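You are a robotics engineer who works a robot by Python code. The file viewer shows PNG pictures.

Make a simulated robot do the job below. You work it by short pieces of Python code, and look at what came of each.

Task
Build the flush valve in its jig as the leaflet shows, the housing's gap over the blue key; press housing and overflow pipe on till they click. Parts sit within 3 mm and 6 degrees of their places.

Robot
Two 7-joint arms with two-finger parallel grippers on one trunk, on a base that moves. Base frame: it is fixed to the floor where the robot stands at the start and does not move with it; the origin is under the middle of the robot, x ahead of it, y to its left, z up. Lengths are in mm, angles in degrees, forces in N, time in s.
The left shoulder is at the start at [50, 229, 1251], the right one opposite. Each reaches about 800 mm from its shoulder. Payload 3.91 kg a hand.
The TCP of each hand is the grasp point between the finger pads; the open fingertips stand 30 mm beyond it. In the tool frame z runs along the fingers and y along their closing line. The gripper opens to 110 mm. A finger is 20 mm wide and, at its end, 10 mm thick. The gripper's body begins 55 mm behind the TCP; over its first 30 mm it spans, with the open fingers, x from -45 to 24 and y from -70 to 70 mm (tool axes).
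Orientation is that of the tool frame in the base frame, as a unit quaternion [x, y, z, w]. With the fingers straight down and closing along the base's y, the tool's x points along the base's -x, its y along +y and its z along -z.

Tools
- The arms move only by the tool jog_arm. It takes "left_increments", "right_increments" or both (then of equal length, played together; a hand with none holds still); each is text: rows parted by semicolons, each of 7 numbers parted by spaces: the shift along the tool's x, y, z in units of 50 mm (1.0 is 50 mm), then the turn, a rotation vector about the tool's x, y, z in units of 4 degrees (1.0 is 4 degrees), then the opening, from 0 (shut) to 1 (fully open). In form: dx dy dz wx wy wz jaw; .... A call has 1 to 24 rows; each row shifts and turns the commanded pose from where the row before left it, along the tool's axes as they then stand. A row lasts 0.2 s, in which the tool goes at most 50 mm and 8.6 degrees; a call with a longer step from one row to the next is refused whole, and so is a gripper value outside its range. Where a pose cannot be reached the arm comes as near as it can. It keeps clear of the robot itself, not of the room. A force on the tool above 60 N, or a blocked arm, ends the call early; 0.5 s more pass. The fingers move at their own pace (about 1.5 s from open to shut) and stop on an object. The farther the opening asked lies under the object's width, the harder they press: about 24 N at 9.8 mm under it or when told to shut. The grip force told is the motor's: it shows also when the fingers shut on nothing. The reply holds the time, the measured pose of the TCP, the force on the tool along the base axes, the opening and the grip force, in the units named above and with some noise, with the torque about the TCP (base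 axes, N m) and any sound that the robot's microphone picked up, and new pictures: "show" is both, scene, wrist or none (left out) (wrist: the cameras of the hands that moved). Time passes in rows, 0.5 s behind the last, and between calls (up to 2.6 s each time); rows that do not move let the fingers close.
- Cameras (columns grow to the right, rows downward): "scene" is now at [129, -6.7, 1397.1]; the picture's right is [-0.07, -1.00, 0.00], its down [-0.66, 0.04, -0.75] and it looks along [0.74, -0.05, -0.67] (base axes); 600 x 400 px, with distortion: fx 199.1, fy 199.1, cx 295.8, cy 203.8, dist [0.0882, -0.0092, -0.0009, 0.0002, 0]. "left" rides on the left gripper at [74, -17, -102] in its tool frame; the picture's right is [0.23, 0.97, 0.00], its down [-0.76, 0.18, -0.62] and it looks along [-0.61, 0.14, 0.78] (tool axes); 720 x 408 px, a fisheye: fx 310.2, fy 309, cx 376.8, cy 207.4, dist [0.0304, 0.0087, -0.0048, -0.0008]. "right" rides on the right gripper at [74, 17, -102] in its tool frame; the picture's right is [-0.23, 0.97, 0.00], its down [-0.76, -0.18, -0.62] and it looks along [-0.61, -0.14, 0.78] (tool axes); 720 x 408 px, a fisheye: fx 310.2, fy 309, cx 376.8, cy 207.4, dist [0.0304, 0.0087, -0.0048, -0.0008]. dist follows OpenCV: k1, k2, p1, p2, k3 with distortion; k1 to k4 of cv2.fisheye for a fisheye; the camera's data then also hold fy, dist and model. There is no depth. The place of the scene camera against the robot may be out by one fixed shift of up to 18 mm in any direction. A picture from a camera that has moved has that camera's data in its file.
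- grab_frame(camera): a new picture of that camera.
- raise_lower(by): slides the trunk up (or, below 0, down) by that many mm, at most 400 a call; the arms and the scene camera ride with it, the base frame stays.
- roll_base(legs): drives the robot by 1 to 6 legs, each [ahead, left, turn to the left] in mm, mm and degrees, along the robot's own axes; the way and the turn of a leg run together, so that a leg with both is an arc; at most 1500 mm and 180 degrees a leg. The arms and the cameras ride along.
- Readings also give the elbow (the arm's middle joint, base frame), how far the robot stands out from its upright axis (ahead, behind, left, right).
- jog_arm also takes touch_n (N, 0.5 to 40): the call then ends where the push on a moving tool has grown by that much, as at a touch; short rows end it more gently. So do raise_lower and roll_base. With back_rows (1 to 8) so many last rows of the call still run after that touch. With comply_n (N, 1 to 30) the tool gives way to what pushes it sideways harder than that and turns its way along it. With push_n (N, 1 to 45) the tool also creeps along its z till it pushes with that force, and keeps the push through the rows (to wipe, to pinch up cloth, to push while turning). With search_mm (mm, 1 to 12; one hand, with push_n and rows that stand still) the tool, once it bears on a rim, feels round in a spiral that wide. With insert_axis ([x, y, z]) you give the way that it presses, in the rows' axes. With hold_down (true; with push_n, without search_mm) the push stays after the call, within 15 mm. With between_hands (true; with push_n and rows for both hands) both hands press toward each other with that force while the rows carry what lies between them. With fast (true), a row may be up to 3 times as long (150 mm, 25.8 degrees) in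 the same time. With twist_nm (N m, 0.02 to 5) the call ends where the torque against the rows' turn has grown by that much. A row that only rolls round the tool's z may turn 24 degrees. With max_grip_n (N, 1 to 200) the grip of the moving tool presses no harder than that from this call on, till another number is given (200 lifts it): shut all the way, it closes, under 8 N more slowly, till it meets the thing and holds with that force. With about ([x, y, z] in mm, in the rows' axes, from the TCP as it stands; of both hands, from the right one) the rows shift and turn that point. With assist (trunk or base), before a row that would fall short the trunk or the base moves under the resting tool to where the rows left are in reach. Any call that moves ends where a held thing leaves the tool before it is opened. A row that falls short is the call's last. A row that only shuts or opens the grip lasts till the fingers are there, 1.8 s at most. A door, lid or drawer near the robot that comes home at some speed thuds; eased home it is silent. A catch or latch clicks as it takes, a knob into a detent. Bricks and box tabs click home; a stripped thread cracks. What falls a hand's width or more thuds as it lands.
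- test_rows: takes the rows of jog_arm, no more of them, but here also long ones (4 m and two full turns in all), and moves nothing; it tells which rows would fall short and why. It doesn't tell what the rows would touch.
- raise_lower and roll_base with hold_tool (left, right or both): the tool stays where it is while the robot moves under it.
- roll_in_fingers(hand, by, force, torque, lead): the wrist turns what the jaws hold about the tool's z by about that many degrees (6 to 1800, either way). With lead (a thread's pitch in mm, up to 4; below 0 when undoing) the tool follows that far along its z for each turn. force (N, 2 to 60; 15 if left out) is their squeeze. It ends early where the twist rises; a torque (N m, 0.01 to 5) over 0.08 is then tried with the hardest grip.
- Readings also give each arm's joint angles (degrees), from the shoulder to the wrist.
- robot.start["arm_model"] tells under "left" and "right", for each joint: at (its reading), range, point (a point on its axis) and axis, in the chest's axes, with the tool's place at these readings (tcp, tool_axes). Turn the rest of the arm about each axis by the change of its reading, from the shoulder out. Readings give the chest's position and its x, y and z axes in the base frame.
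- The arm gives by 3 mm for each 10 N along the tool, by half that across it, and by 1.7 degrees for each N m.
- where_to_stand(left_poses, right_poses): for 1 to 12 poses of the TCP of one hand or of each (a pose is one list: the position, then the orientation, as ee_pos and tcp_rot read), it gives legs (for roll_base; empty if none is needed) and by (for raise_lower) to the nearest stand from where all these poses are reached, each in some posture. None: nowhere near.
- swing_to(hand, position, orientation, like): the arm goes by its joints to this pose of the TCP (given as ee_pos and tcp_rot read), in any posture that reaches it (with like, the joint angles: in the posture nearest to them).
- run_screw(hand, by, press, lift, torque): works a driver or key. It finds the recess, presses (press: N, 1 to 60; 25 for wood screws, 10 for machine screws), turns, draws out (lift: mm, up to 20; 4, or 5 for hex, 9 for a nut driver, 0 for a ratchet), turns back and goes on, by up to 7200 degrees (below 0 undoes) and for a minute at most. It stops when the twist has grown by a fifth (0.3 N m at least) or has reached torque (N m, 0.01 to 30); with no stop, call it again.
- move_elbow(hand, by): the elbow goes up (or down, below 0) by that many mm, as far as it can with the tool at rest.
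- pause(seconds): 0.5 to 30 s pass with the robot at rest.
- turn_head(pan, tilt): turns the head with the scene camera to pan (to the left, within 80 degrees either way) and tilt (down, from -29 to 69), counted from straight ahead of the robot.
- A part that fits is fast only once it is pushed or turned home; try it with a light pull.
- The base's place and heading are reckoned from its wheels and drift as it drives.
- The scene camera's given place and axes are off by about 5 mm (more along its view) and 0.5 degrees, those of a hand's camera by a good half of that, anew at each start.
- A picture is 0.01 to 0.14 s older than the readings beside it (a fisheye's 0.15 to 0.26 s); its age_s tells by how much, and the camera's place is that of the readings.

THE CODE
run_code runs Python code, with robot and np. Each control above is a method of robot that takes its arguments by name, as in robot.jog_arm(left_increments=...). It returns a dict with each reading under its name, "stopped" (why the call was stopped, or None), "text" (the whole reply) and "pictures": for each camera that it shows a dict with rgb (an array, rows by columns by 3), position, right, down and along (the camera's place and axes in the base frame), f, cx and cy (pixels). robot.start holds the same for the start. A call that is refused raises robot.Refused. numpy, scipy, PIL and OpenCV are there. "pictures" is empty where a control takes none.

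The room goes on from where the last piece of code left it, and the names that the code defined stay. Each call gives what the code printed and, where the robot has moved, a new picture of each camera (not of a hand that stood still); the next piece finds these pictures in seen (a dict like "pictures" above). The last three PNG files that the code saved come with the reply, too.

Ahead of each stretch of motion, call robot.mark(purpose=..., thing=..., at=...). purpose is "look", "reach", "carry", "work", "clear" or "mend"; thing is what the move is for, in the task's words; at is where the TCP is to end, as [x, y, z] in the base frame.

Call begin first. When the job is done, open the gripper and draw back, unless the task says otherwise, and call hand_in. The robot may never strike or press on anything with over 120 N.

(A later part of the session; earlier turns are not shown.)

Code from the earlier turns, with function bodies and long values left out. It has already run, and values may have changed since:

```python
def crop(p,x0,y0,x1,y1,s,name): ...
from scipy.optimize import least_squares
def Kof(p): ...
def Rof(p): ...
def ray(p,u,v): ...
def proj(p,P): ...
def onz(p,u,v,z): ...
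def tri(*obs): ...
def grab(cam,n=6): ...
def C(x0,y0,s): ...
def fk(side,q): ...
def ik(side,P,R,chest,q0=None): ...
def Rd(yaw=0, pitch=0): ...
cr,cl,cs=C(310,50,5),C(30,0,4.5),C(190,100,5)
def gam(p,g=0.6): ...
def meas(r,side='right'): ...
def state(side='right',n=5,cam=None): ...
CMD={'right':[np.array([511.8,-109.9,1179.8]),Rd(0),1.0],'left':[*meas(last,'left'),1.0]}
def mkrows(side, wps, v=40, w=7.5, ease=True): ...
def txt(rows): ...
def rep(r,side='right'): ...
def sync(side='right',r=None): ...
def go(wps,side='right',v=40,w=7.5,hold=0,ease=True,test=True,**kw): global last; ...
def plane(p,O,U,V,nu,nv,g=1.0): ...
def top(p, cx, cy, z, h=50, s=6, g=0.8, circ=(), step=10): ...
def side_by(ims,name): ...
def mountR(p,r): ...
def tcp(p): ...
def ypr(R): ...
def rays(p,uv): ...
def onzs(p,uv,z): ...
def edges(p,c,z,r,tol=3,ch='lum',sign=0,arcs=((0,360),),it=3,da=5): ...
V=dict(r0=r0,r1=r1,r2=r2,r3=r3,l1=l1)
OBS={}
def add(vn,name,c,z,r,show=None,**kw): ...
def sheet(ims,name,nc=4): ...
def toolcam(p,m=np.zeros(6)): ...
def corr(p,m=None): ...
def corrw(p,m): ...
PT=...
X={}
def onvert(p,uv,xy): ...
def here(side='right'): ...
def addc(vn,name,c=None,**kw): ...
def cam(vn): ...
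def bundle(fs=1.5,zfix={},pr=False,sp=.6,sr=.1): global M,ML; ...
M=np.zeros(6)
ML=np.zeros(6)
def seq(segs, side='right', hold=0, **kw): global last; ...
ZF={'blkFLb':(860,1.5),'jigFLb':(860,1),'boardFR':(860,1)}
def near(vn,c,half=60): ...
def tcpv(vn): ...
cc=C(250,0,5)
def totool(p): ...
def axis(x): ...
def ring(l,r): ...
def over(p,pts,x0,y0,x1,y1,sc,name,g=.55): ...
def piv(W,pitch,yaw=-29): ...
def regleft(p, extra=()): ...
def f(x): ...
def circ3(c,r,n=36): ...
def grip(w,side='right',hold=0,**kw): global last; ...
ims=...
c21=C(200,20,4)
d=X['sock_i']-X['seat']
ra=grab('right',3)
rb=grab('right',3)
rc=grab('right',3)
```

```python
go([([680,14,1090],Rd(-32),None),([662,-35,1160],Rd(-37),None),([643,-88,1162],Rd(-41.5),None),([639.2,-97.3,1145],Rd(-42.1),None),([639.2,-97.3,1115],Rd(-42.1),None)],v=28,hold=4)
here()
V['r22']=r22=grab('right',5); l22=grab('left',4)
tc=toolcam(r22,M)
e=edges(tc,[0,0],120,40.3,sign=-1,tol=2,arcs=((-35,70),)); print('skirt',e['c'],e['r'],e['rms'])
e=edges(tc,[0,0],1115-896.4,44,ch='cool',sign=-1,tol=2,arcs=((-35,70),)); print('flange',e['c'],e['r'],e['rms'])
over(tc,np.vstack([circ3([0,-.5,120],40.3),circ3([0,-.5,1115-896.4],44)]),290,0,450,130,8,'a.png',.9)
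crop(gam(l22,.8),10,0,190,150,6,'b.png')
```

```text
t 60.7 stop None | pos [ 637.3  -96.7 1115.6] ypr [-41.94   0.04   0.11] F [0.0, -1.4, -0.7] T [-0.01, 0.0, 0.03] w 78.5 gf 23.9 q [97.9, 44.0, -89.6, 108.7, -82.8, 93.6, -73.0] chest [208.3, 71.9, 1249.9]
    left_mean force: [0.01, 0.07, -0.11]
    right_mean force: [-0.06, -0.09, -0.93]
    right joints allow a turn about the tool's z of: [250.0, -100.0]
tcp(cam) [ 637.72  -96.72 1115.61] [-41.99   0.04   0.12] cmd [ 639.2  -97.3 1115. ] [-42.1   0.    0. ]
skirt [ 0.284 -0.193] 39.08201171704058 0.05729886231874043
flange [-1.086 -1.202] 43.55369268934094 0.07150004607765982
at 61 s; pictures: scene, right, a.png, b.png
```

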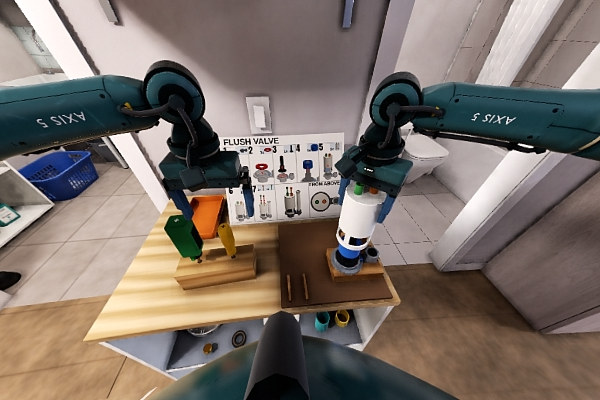

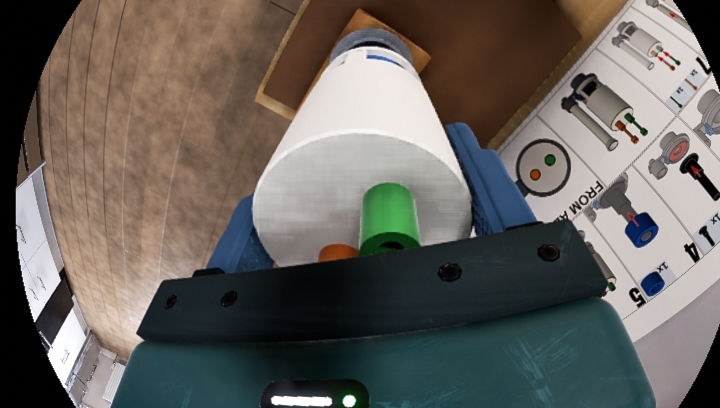

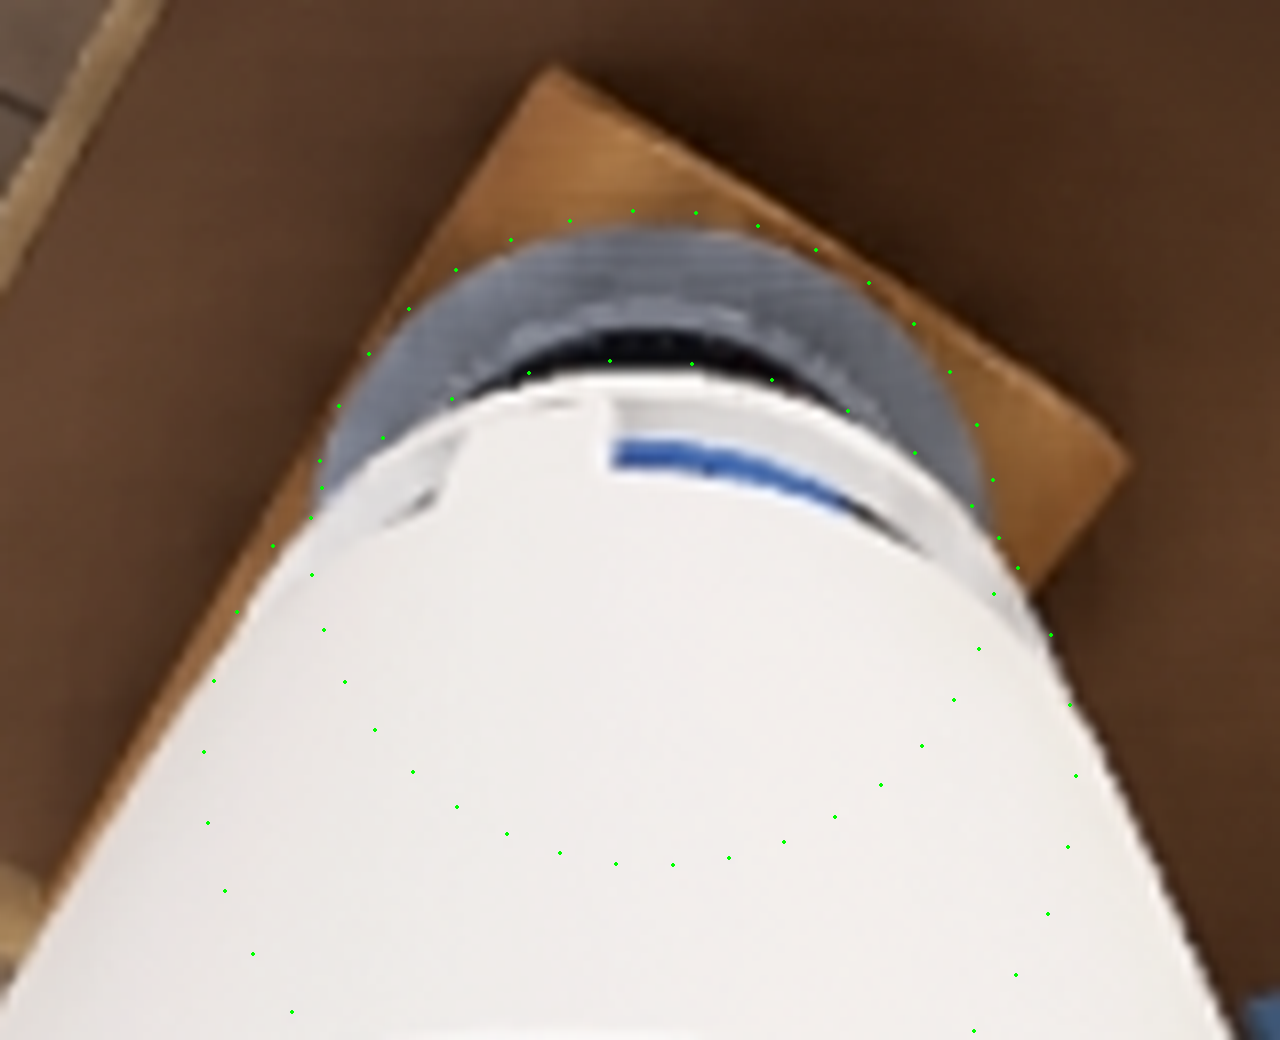

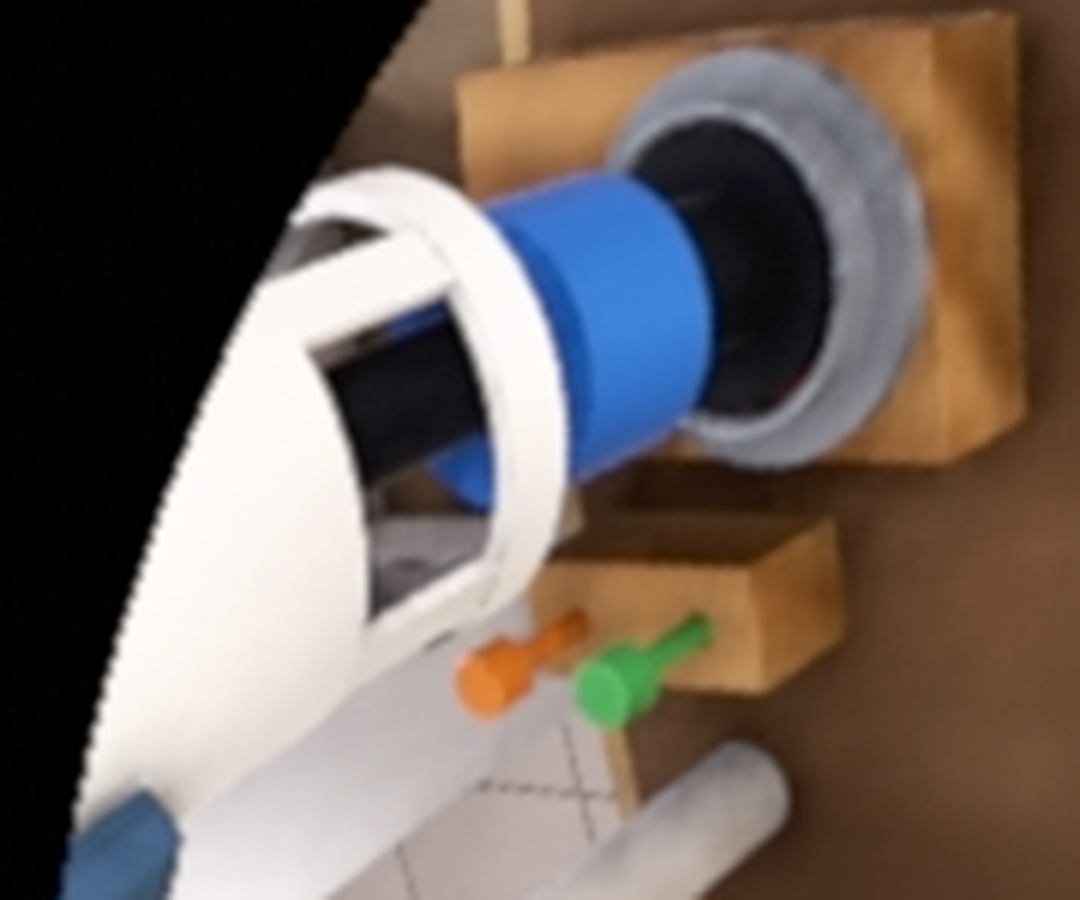

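```python
seq([([639.6,-98.5,1100],None,None,8),([639.6,-98.5,1032],None,None,8)],touch_n=3,hold=4)
here()
V['r23']=r23=grab('right',5); l23=grab('left',5)
def fixr(p,e,z,r):
    Q=onzs(p,e['uv'],z); return least_squares(lambda x:np.hypot(Q[:,0]-x[0],Q[:,1]-x[1])-r,e['c']).x
tc=toolcam(r23,M)
e=edges(tc,[0,0],120,39.3,sign=-1,tol=1.5,arcs=((-35,70),)); print('skirt',e['c'],e['r'],e['rms'],fixr(tc,e,120,39.4))
e=edges(tc,[0,0],1032-896.4,44,ch='cool',sign=-1,tol=2,arcs=((-35,70),)); print('flange',e['c'],e['r'],e['rms'],fixr(tc,e,1032-896.4,44))
pl=corrw(l23,ML)
e=edges(pl,X['fl_b'][:2],893.5,44,ch='cool',sign=-1,arcs=((35,175),)); print('L fl',e['c'],e['r'],fixr(pl,e,893.5,44))
e=edges(pl,X['fl_b'][:2],912,39.4,sign=-1,arcs=((35,175),)); print('L skirt',e['c'],e['r'],fixr(pl,e,912,39.4))
over(tc,np.vstack([circ3([0,-.3,120],39.4),circ3([0,-.3,1032-896.4],44)]),290,0,450,130,8,'a.png',.9)
crop(gam(l23,.8),10,0,190,150,6,'b.png')
s23=grab('scene',4); crop(gam(s23,.8),315,215,395,290,12,'c.png')
```

```text
t 65.0 stop None | pos [ 640.4  -98.2 1031.1] ypr [-41.94  -0.11   0.04] F [0.3, 0.5, -0.5] T [-0.01, -0.02, -0.01] w 78.5 gf 24.1 q [89.0, 44.3, -94.2, 109.0, -92.4, 85.5, -73.1] chest [208.3, 71.9, 1249.9]
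    left_mean force: [-0.03, -0.35, 0.01]
    right_mean force: [0.13, -0.15, -0.8]
    right joints allow a turn about the tool's z of: [240.0, -90.0]
tcp(cam) [ 640.04  -98.49 1032.25] [-41.98   0.01   0.09] cmd [ 639.6  -98.5 1032. ] [-42.1   0.    0. ]
skirt [-0.114 -0.268] 39.4017675616032 0.07828003457892692 [-0.108 -0.273]
flange [ 1.489 -0.774] 43.40192173934747 0.11517140144419252 [ 0.837 -0.934]
L fl [637.131 -96.979] 42.88647117118087 [637.425 -98.301]
L skirt [638.669 -98.565] 39.547676587635785 [638.634 -98.393]
at 65 s; pictures: scene, right, a.png, b.png, c.png
```

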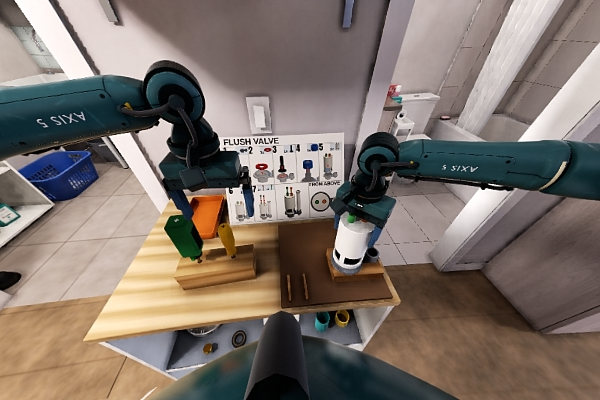

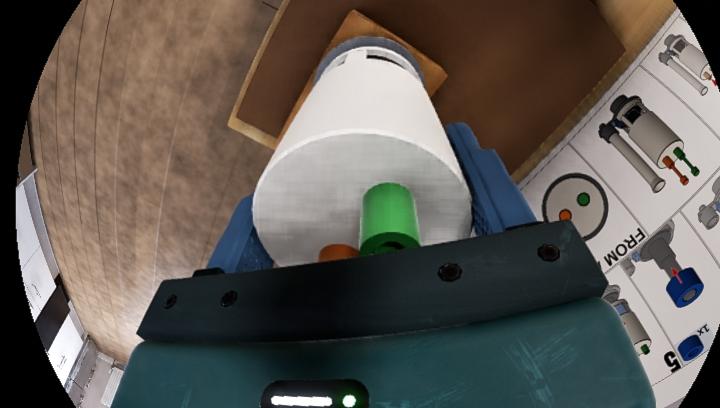

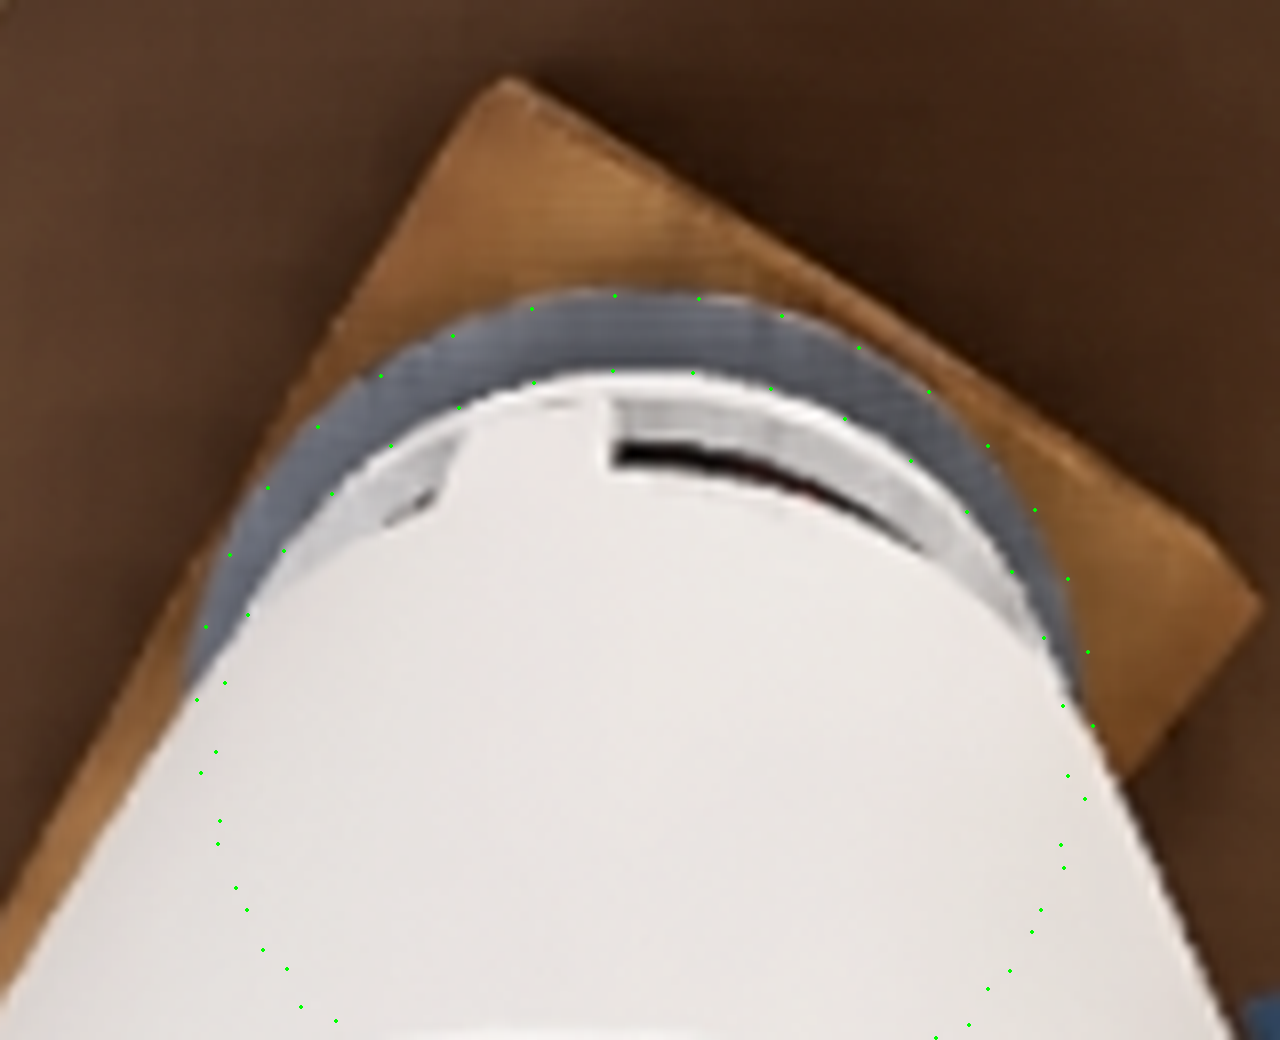

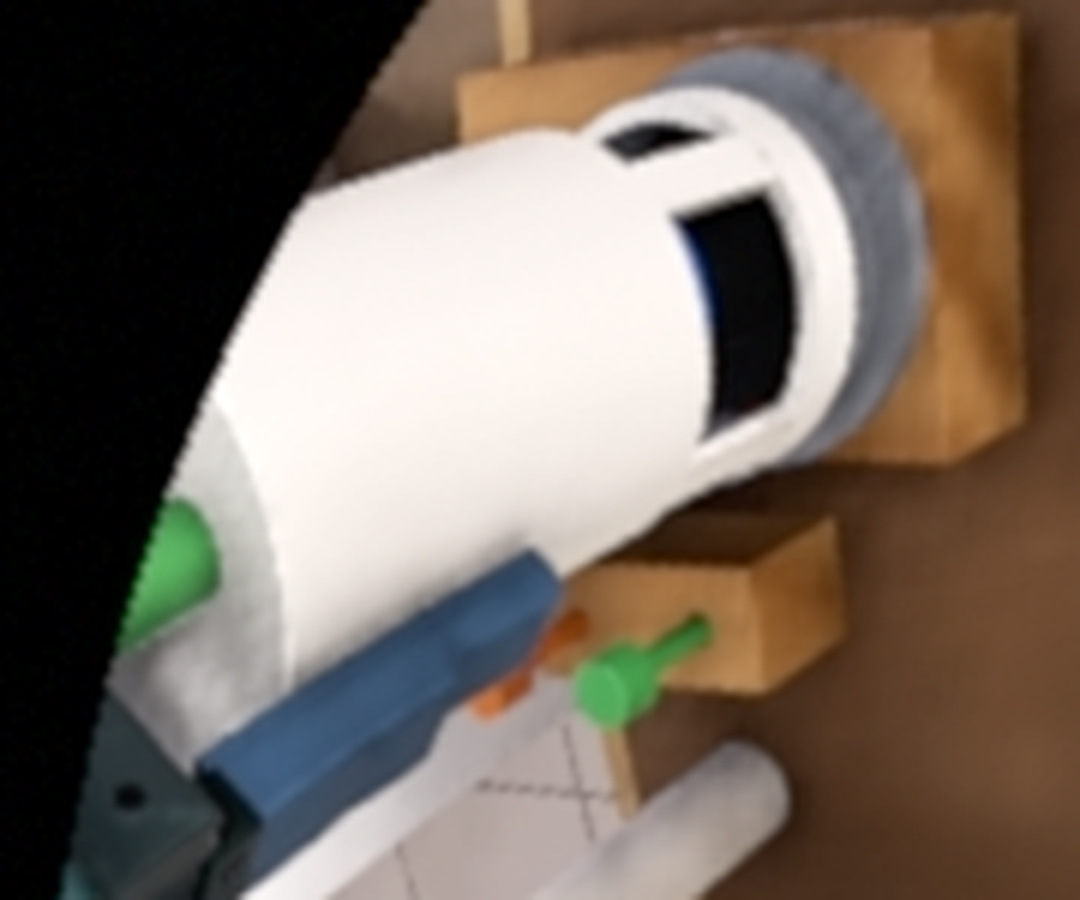

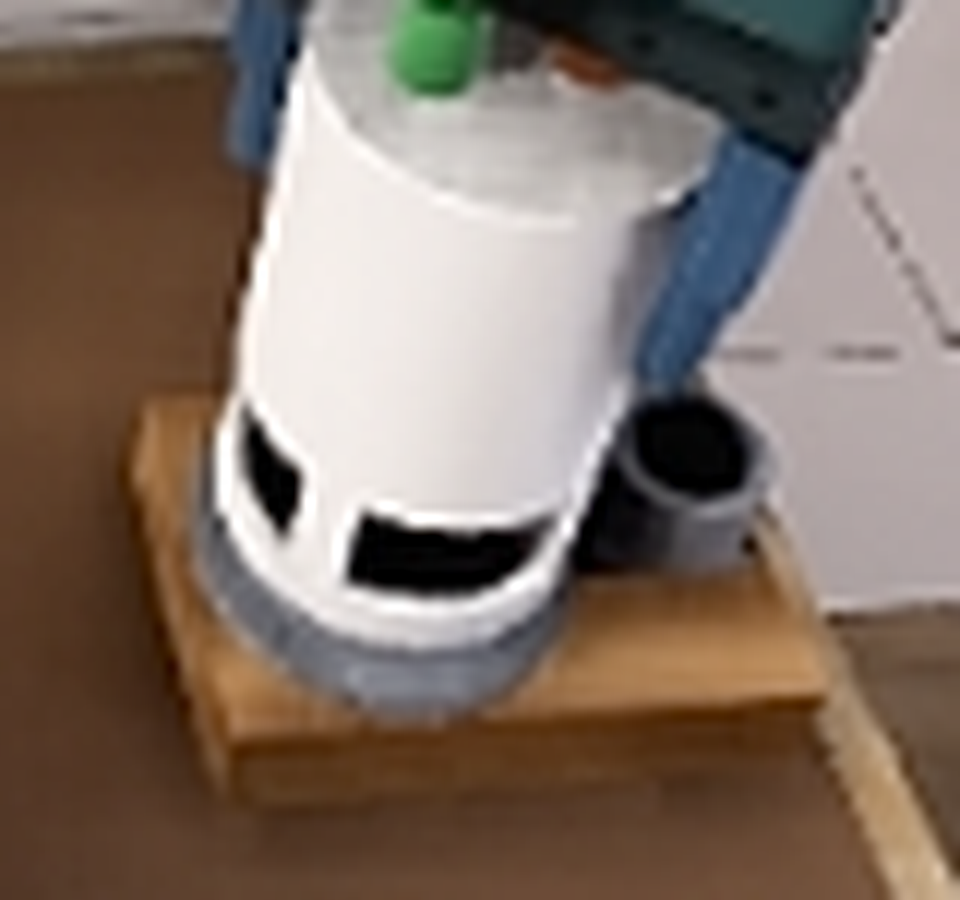

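```python
seq([([638.5,-98.35,1030.5],None,None,1.1),([638.5,-98.35,1014],None,None,1.3)],touch_n=5)
here()
```

```text
t 68.2 stop stopped in row 13 (right hand): the force on the tool changed by as much as was asked; the commanded pose now lies on the row's line, as far along as the tool got | pos [ 638.   -97.6 1017.5] ypr [-41.94   0.     0.  ] F [0.1, -0.4, -1.9] T [-0.04, -0.01, 0.02] w 78.5 gf 24.0 q [87.6, 44.2, -94.8, 109.0, -93.8, 84.4, -72.9] chest [208.3, 72.0, 1249.9]
    right joints allow a turn about the tool's z of: [240.0, -100.0]
    heard: snap
    stopped in row 13 (right hand): the force on the tool changed by as much as was asked; the commanded pose now lies on the row's line, as far along as the tool got
tcp(cam) [ 639.51  -98.4  1019.39] [-41.96   0.06   0.11] cmd [ 638.5   -98.35 1014.  ] [-42.1   0.    0. ]
at 68 s; pictures: scene, right
```

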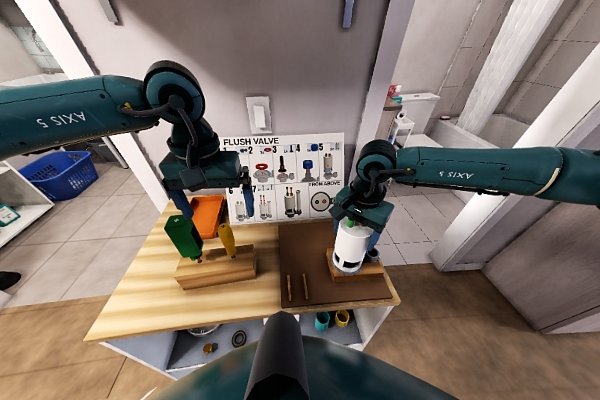

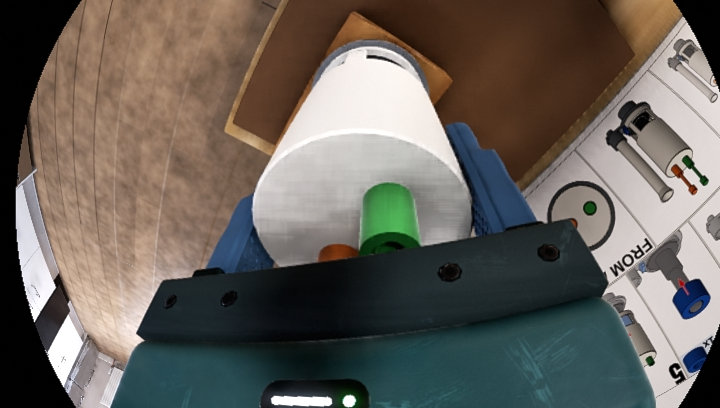

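```python
CMD['right'][0]=np.array([638.5,-98.35,1018.3])
robot.mark(purpose="work",thing="housing",at=[638,-98,1018])
seq([([638.5,-98.35,1013],None,None,1.8)],hold=3)
rp=grab('right',3); lp=grab('left',4)
seq([([638.5,-98.35,1020.0],None,None,2.4)],hold=4)
rq=grab('right',3); lq=grab('left',4)
side_by([over(corrw(p,ML),[[0,0,0]],90,0,190,100,6.5,None,.8) for p in (lp,lq)],'a.png')
```

```text
t 69.5 stop None | pos [ 638.2  -97.1 1017.4] ypr [-41.94   0.     0.  ] F [-1.0, -1.2, 8.8] T [-0.07, 0.18, 0.03] w 78.5 gf 24.2 q [87.5, 44.0, -94.8, 108.7, -93.8, 84.4, -73.0] chest [207.7, 70.9, 1250.3]
    left_mean force: [-0.04, -0.17, 0.22]
    right_mean force: [-0.58, -1.17, 8.12]
    right joints allow a turn about the tool's z of: [240.0, -100.0]
t 71.0 stop None | pos [ 638.   -97.9 1019. ] ypr [-41.94   0.08   0.21] F [-0.5, 0.0, -1.7] T [0.03, 0.0, 0.0] w 78.5 gf 23.8 q [87.6, 44.2, -94.6, 109.1, -93.8, 84.4, -72.8] chest [209.6, 69.6, 1250.7]
    left_mean force: [0.28, 0.24, -0.04]
    right_mean force: [-0.03, -0.09, -2.3]
    right joints allow a turn about the tool's z of: [240.0, -100.0]
at 71 s; pictures: scene, a.png
```

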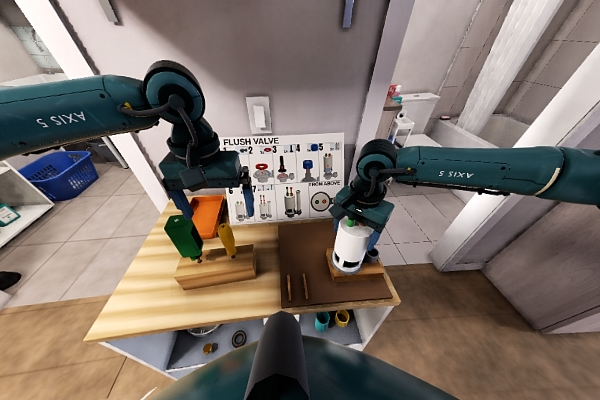

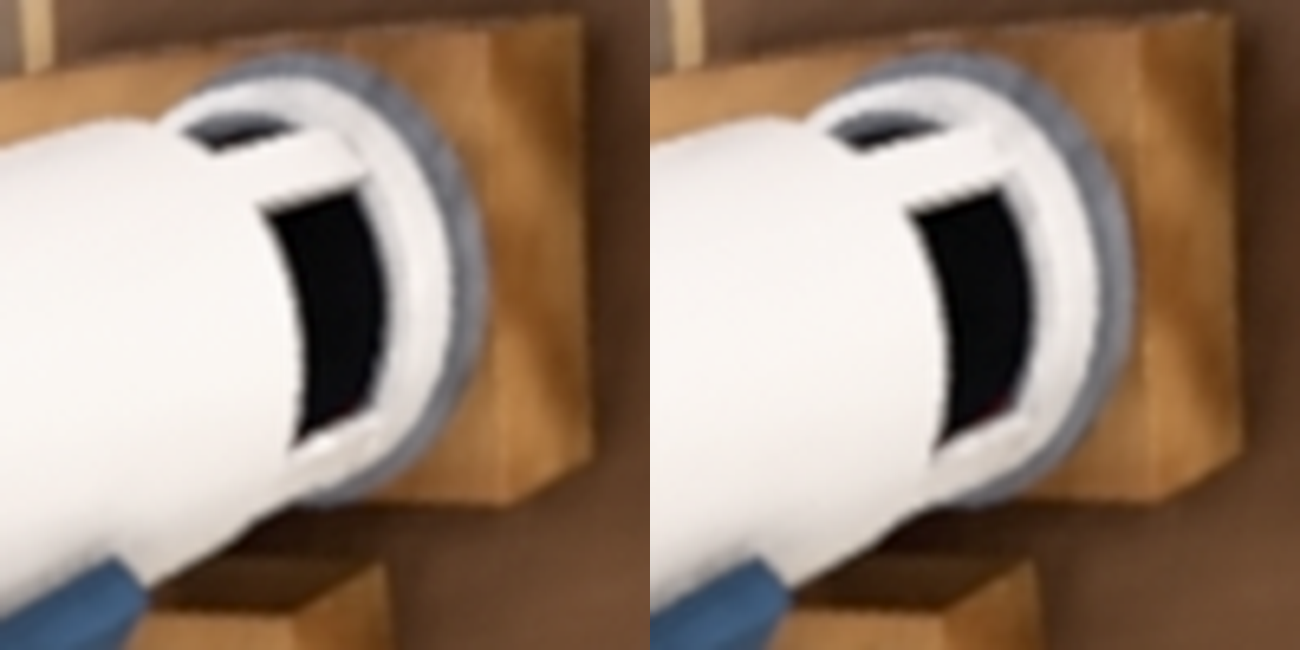

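```python
seq([([638.5,-98.35,1016],None,None,2)],hold=2)
robot.mark(purpose="clear",thing="housing",at=[638,-98,1110])
grip(100)
# pipe from pictures already taken
ims=[]
for vn in ('r3','r4','r2','r21'):
    p=cam(vn); e=edges(p,[782,-150],860,12,sign=-1,tol=5,arcs=near(vn,[782,-150],65)); print(vn,e['c'],e['r'],e['rms'],fixr(p,e,860,12)); ims.append(top(p,782,-150,860,25,6,circ=[(*e['c'],e['r'])]))
sheet(ims,'a.png')
print(onvert(cam('l1'),cl(115,925),e['c']))
```

```text
t 71.9 stop None | pos [ 639.4  -97.7 1017.4] ypr [-42.09  -0.11   0.04] F [0.9, -0.1, 2.5] T [-0.09, 0.11, 0.02] w 78.5 gf 23.4 q [87.4, 44.0, -94.7, 108.8, -93.8, 84.5, -72.9] chest [209.3, 69.8, 1250.8]
    left_mean force: [0.06, 0.11, -0.23]
    right_mean force: [0.28, 0.0, 3.2]
    right joints allow a turn about the tool's z of: [240.0, -100.0]
t 72.7 stop None | pos [ 638.9  -98.6 1015.8] ypr [-42.09  -0.15  -0.07] F [0.0, 0.4, 0.8] T [-0.01, 0.02, -0.02] w 99.7 gf 0.1 q [87.3, 44.1, -94.9, 108.8, -94.0, 84.3, -73.0] chest [209.3, 69.8, 1250.7]
    left_mean force: [0.09, -0.14, 0.05]
    right_mean force: [0.13, 0.41, 1.38]
    right joints allow a turn about the tool's z of: [240.0, -100.0]
r3 [ 784.143 -149.416] 13.283168277022524 0.18003511905128572 [ 784.295 -147.861]
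r4 [ 784.427 -149.475] 12.789307400905011 0.14651943655488367 [ 784.535 -148.537]
r2 [ 786.322 -148.574] 13.163838183752754 0.22031955919337634 [ 785.268 -147.641]
r21 [ 786.524 -149.902] 12.934949683252336 0.20368523144093198 [ 785.961 -148.93 ]
[ 786.3 -150.1 1043.5]
at 73 s; pictures: scene, right, a.png
```

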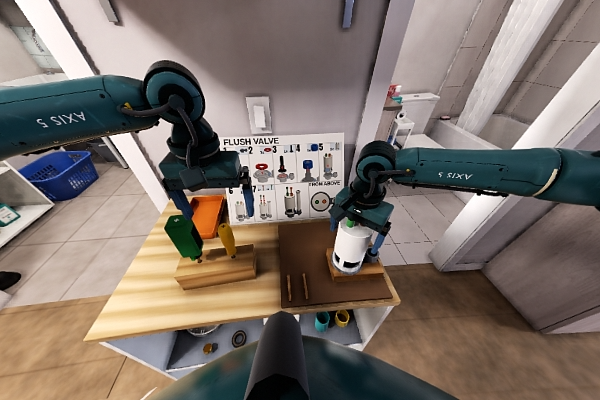

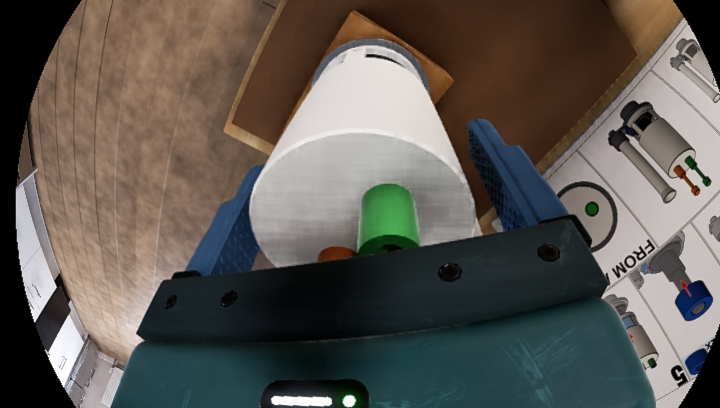

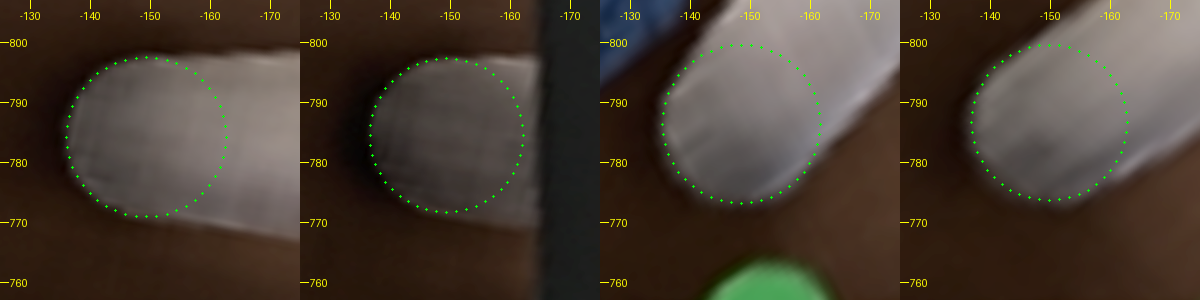

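```python
robot.mark(purpose="reach",thing="overflow pipe",at=[785,-149,1044])
go([([638.5,-98.4,1090],None,100),([665,-108,1120],Rd(-39),85),([765,-143,1112],Rd(-29),52),([785.3,-149.4,1080],Rd(-27),52)],v=38,hold=4)
here()
V['r24']=r24=grab('right',5); l24=grab('left',4)
tc=toolcam(r24,M)
over(tc,np.vstack([circ3([0,-.5,36.5],16),circ3([0,-.5,220],13)]),290,10,460,200,5.5,'a.png',.9)
crop(gam(l24,.8),10,0,190,150,6,'b.png')
```

```text
t 75.2 stop None | pos [ 786.9 -148.7 1080.9] ypr [-26.82  -0.08   0.14] F [-0.8, -0.1, 0.0] T [-0.01, 0.0, -0.01] w 51.8 gf 0.0 q [92.6, 32.6, -90.9, 68.4, -88.1, 91.2, -117.2] chest [209.4, 69.7, 1250.7]
    left_mean force: [-0.04, 0.0, 0.11]
    right_mean force: [0.24, -0.03, -0.07]
    right joints allow a turn about the tool's z of: [290.0, -50.0]
tcp(cam) [ 786.13 -148.16 1080.08] [-26.95  -0.     0.09] cmd [ 785.3 -149.4 1080. ] [-27.   0.   0.]
at 75 s; pictures: scene, right, a.png, b.png
```

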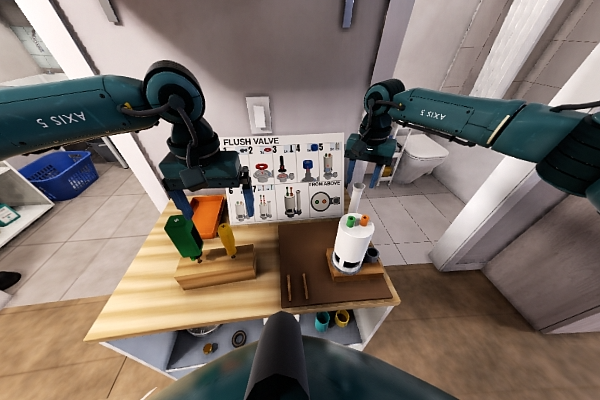

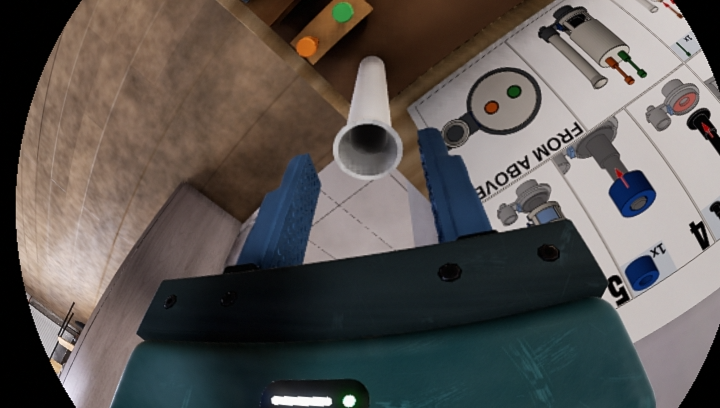

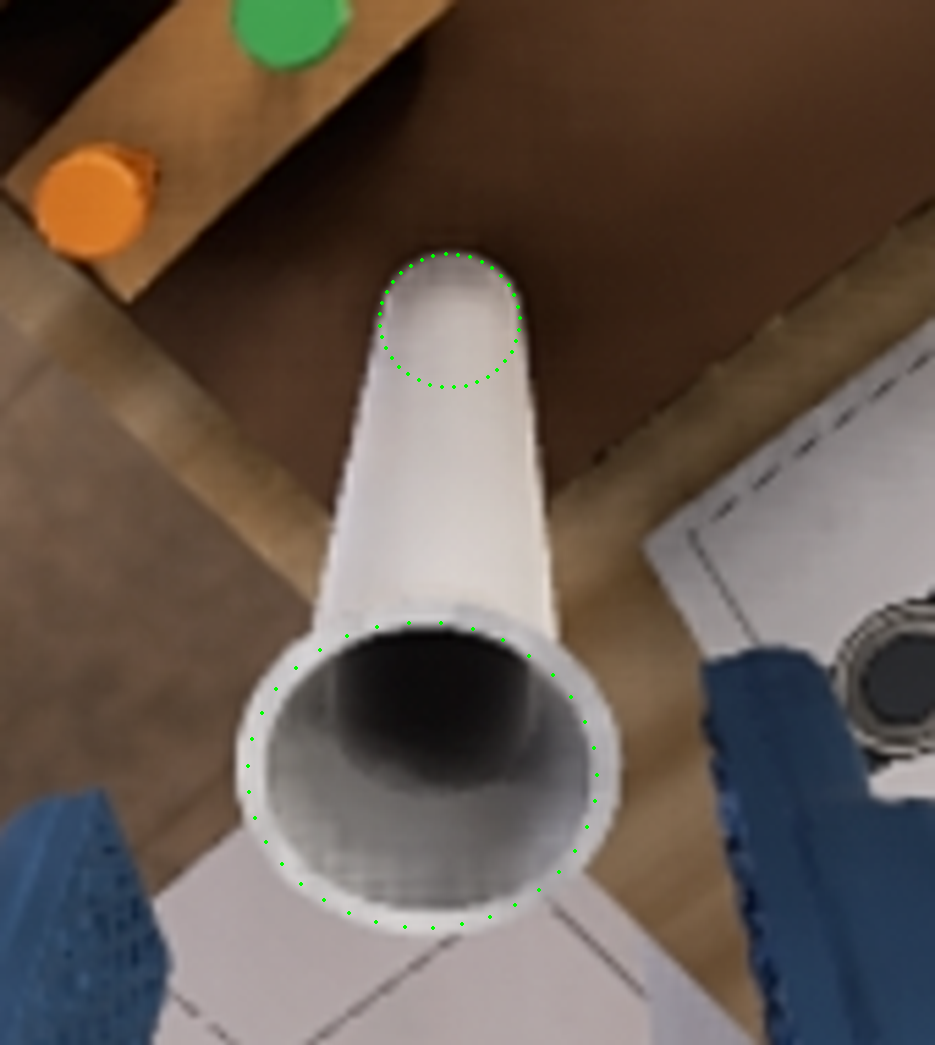

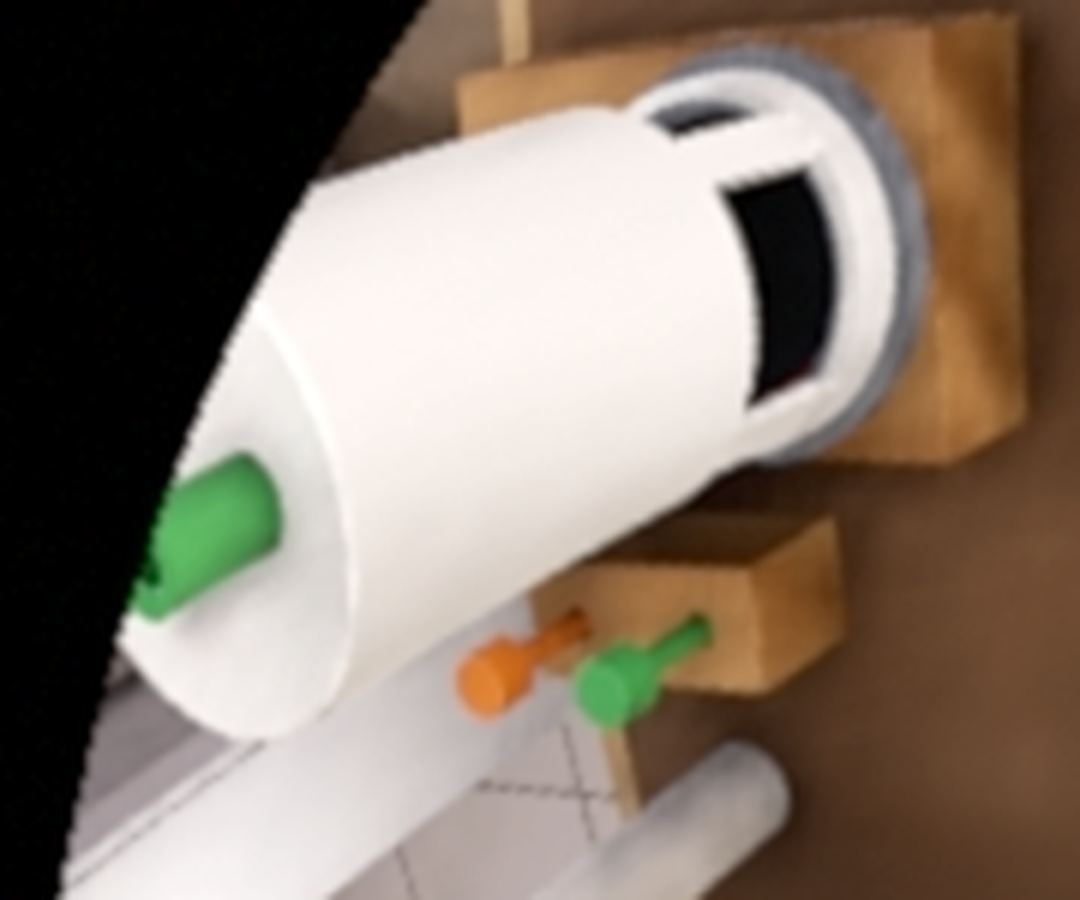

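```python
go([([785.3,-148.9,1043],None,46)],v=18,hold=3)
ra=grab('right',3)
tc=toolcam(ra,M); e=edges(tc,[0,0],183,13,sign=-1,tol=2.5,arcs=((-50,80),)); print('foot',e['c'],e['r'],fixr(tc,e,183,13))
grip(20,hold=2)
rb=grab('right',3)
robot.mark(purpose="carry",thing="overflow pipe",at=[641,-165,1081])
go([([785.3,-148.9,1070],None,None)],v=12,hold=3)
rc=grab('right',3)
for p in (rb,rc):
    tc=toolcam(p,M); e=edges(tc,[0,0],183,13,sign=-1,tol=2.5,arcs=((-50,80),)); print('foot',e['c'],e['r'],fixr(tc,e,183,13))
side_by([over(toolcam(p,M),np.vstack([circ3([0,-.5,183],13),circ3([0,-.5,0],17.5)]),300,40,440,240,3.2,None,.9) for p in (ra,rb,rc)],'a.png')
```

```text
t 76.7 stop None | pos [ 785.8 -148.  1041.3] ypr [-26.82  -0.08   0.14] F [0.3, -0.9, 0.8] T [-0.02, -0.01, 0.01] w 45.6 gf 0.1 q [89.0, 32.3, -91.9, 68.0, -89.8, 87.4, -117.3] chest [209.4, 69.7, 1250.7]
    left_mean force: [-0.17, -0.17, -0.35]
    right_mean force: [0.32, -0.11, -0.19]
    right joints allow a turn about the tool's z of: [290.0, -50.0]
foot [ 0.036 -0.902] 13.344483797264258 [ 0.446 -0.819]
t 77.9 stop None | pos [ 785.8 -148.1 1041.4] ypr [-26.82  -0.08   0.14] F [-0.2, -0.6, -0.6] T [-0.01, 0.01, 0.01] w 33.8 gf 24.6 q [89.0, 32.3, -91.9, 68.0, -89.8, 87.4, -117.3] chest [209.4, 69.7, 1250.7]
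    left_mean force: [0.18, -0.14, -0.05]
    right_mean force: [-0.24, -0.17, 0.02]
    right joints allow a turn about the tool's z of: [290.0, -50.0]
t 79.4 stop None | pos [ 787.1 -149.6 1070.8] ypr [-26.82  -0.08   0.14] F [0.4, -0.6, 0.1] T [0.03, 0.01, -0.01] w 33.8 gf 23.9 q [91.5, 32.5, -90.9, 68.2, -88.7, 90.3, -117.3] chest [209.5, 69.6, 1250.7]
    left_mean force: [-0.07, -0.23, -0.22]
    right_mean force: [0.25, 0.01, -0.44]
    right joints allow a turn about the tool's z of: [290.0, -50.0]
foot [-0.133 -0.951] 13.458073404138698 [ 0.409 -0.844]
foot [-0.13  -0.947] 13.487835041661507 [ 0.445 -0.821]
at 79 s; pictures: scene, right, a.png
```

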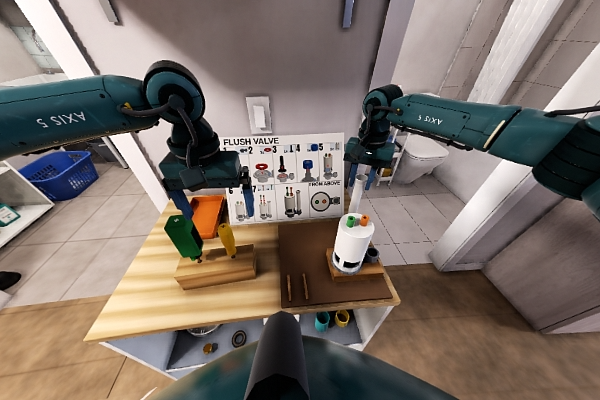

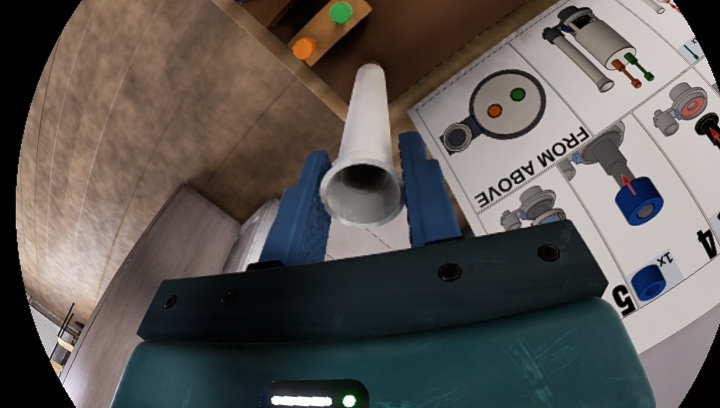

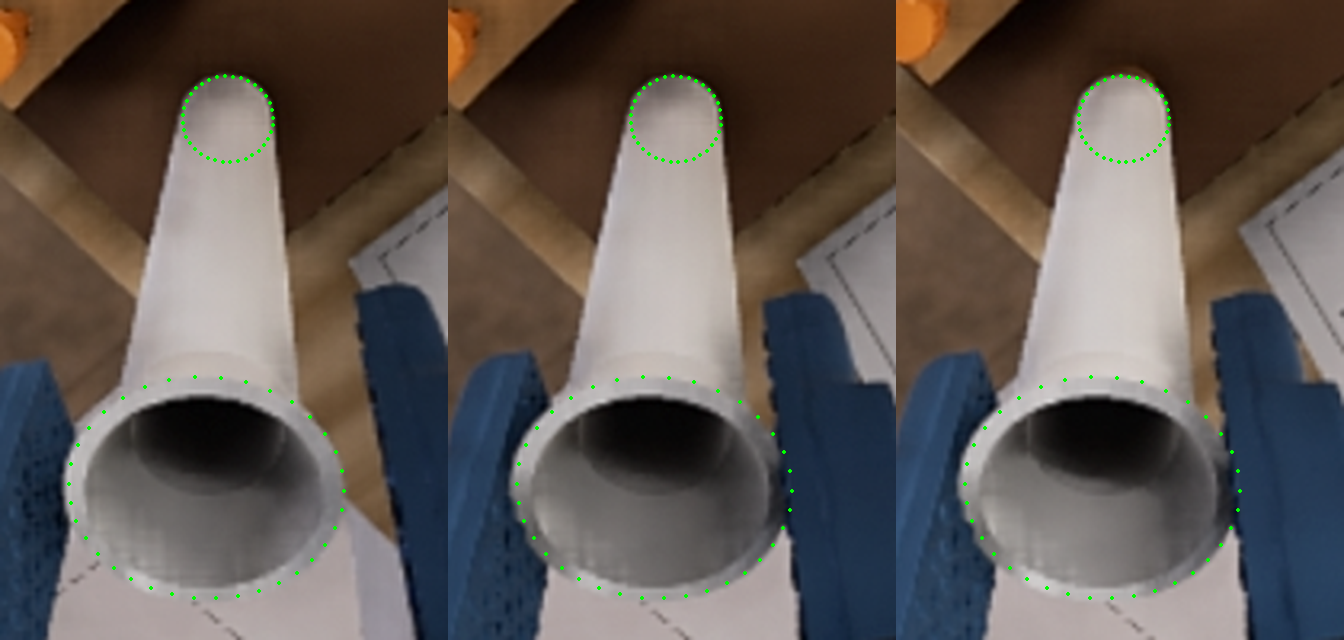

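```python
go([([785.3,-148.9,1145],None,None)],v=25,hold=2)
rc=grab('right',3); lc=grab('left',3)
side_by([over(toolcam(rc,M),circ3([0,-.5,183],13),310,10,430,130,5,None,.7),over(corrw(lc,ML),[[0,0,0]],60,100,180,220,5,None,.7)],'a.png')
```

```text
t 80.9 stop None | pos [ 785.4 -147.1 1146.3] ypr [-26.82   0.03   0.11] F [0.6, -1.0, -0.3] T [0.03, -0.02, 0.0] w 33.8 gf 24.6 q [98.2, 31.5, -88.3, 66.2, -85.9, 98.3, -117.9] chest [209.5, 69.7, 1250.7]
    left_mean force: [-0.03, 0.13, 0.05]
    right_mean force: [-0.47, 0.0, -0.01]
    right joints allow a turn about the tool's z of: [290.0, -50.0]
at 81 s; pictures: scene, right, a.png
```

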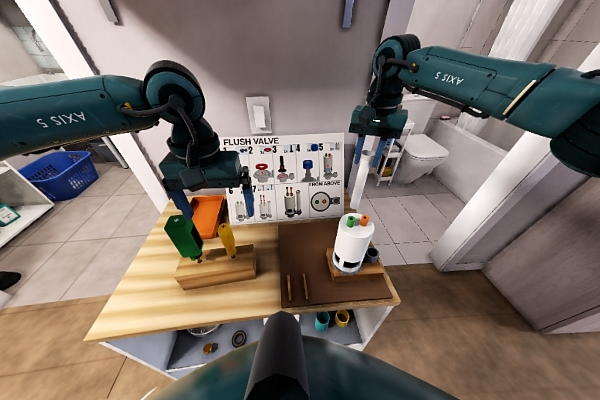

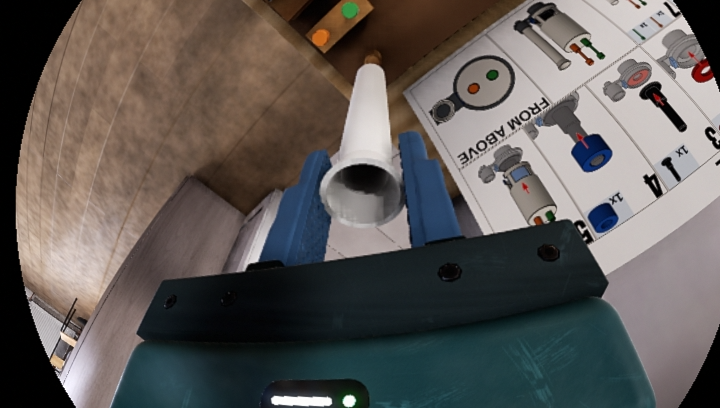

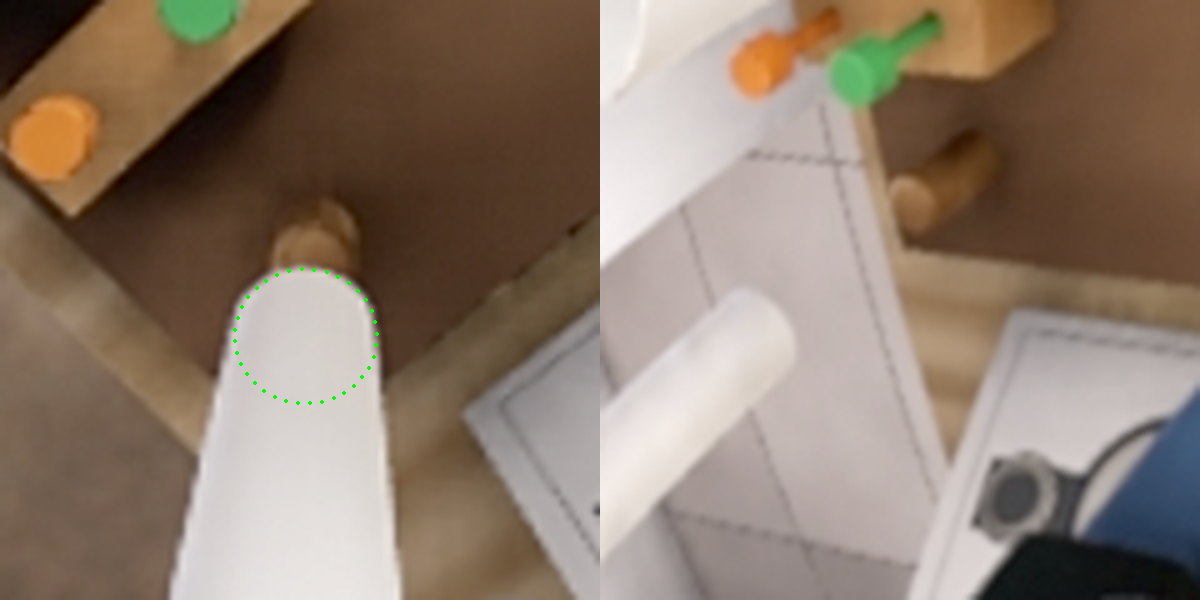

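```python
go([([705,-170,1145],Rd(-25),None),([650,-167,1138],Rd(-24),None),([640.8,-164.5,1112],Rd(-24),None)],v=24,hold=4)
here()
V['r25']=r25=grab('right',6)
tc=toolcam(r25,M)
over(tc,np.vstack([circ3([0,-.9,183],13.2),circ3([0,-.9,1112-921.7],17.5)]),330,30,420,120,12,'a.png',.9)
s25=grab('scene',4); crop(gam(s25,.8),315,170,415,290,9,'c.png')
```

```text
t 83.6 stop None | pos [ 642.2 -165.3 1112.2] ypr [-24.24   0.14   0.09] F [-0.2, -0.3, -0.3] T [-0.01, -0.02, 0.01] w 33.8 gf 24.2 q [96.6, 54.3, -88.5, 109.0, -84.0, 95.2, -100.7] chest [209.5, 69.7, 1250.4]
    left_mean force: [0.07, 0.28, 0.22]
    right_mean force: [-0.18, 0.16, -0.38]
    right joints allow a turn about the tool's z of: [270.0, -70.0]
tcp(cam) [ 642.6  -165.22 1112.97] [-24.22   0.09   0.05] cmd [ 640.8 -164.5 1112. ] [-24.   0.   0.]
at 84 s; pictures: scene, right, a.png, c.png
```

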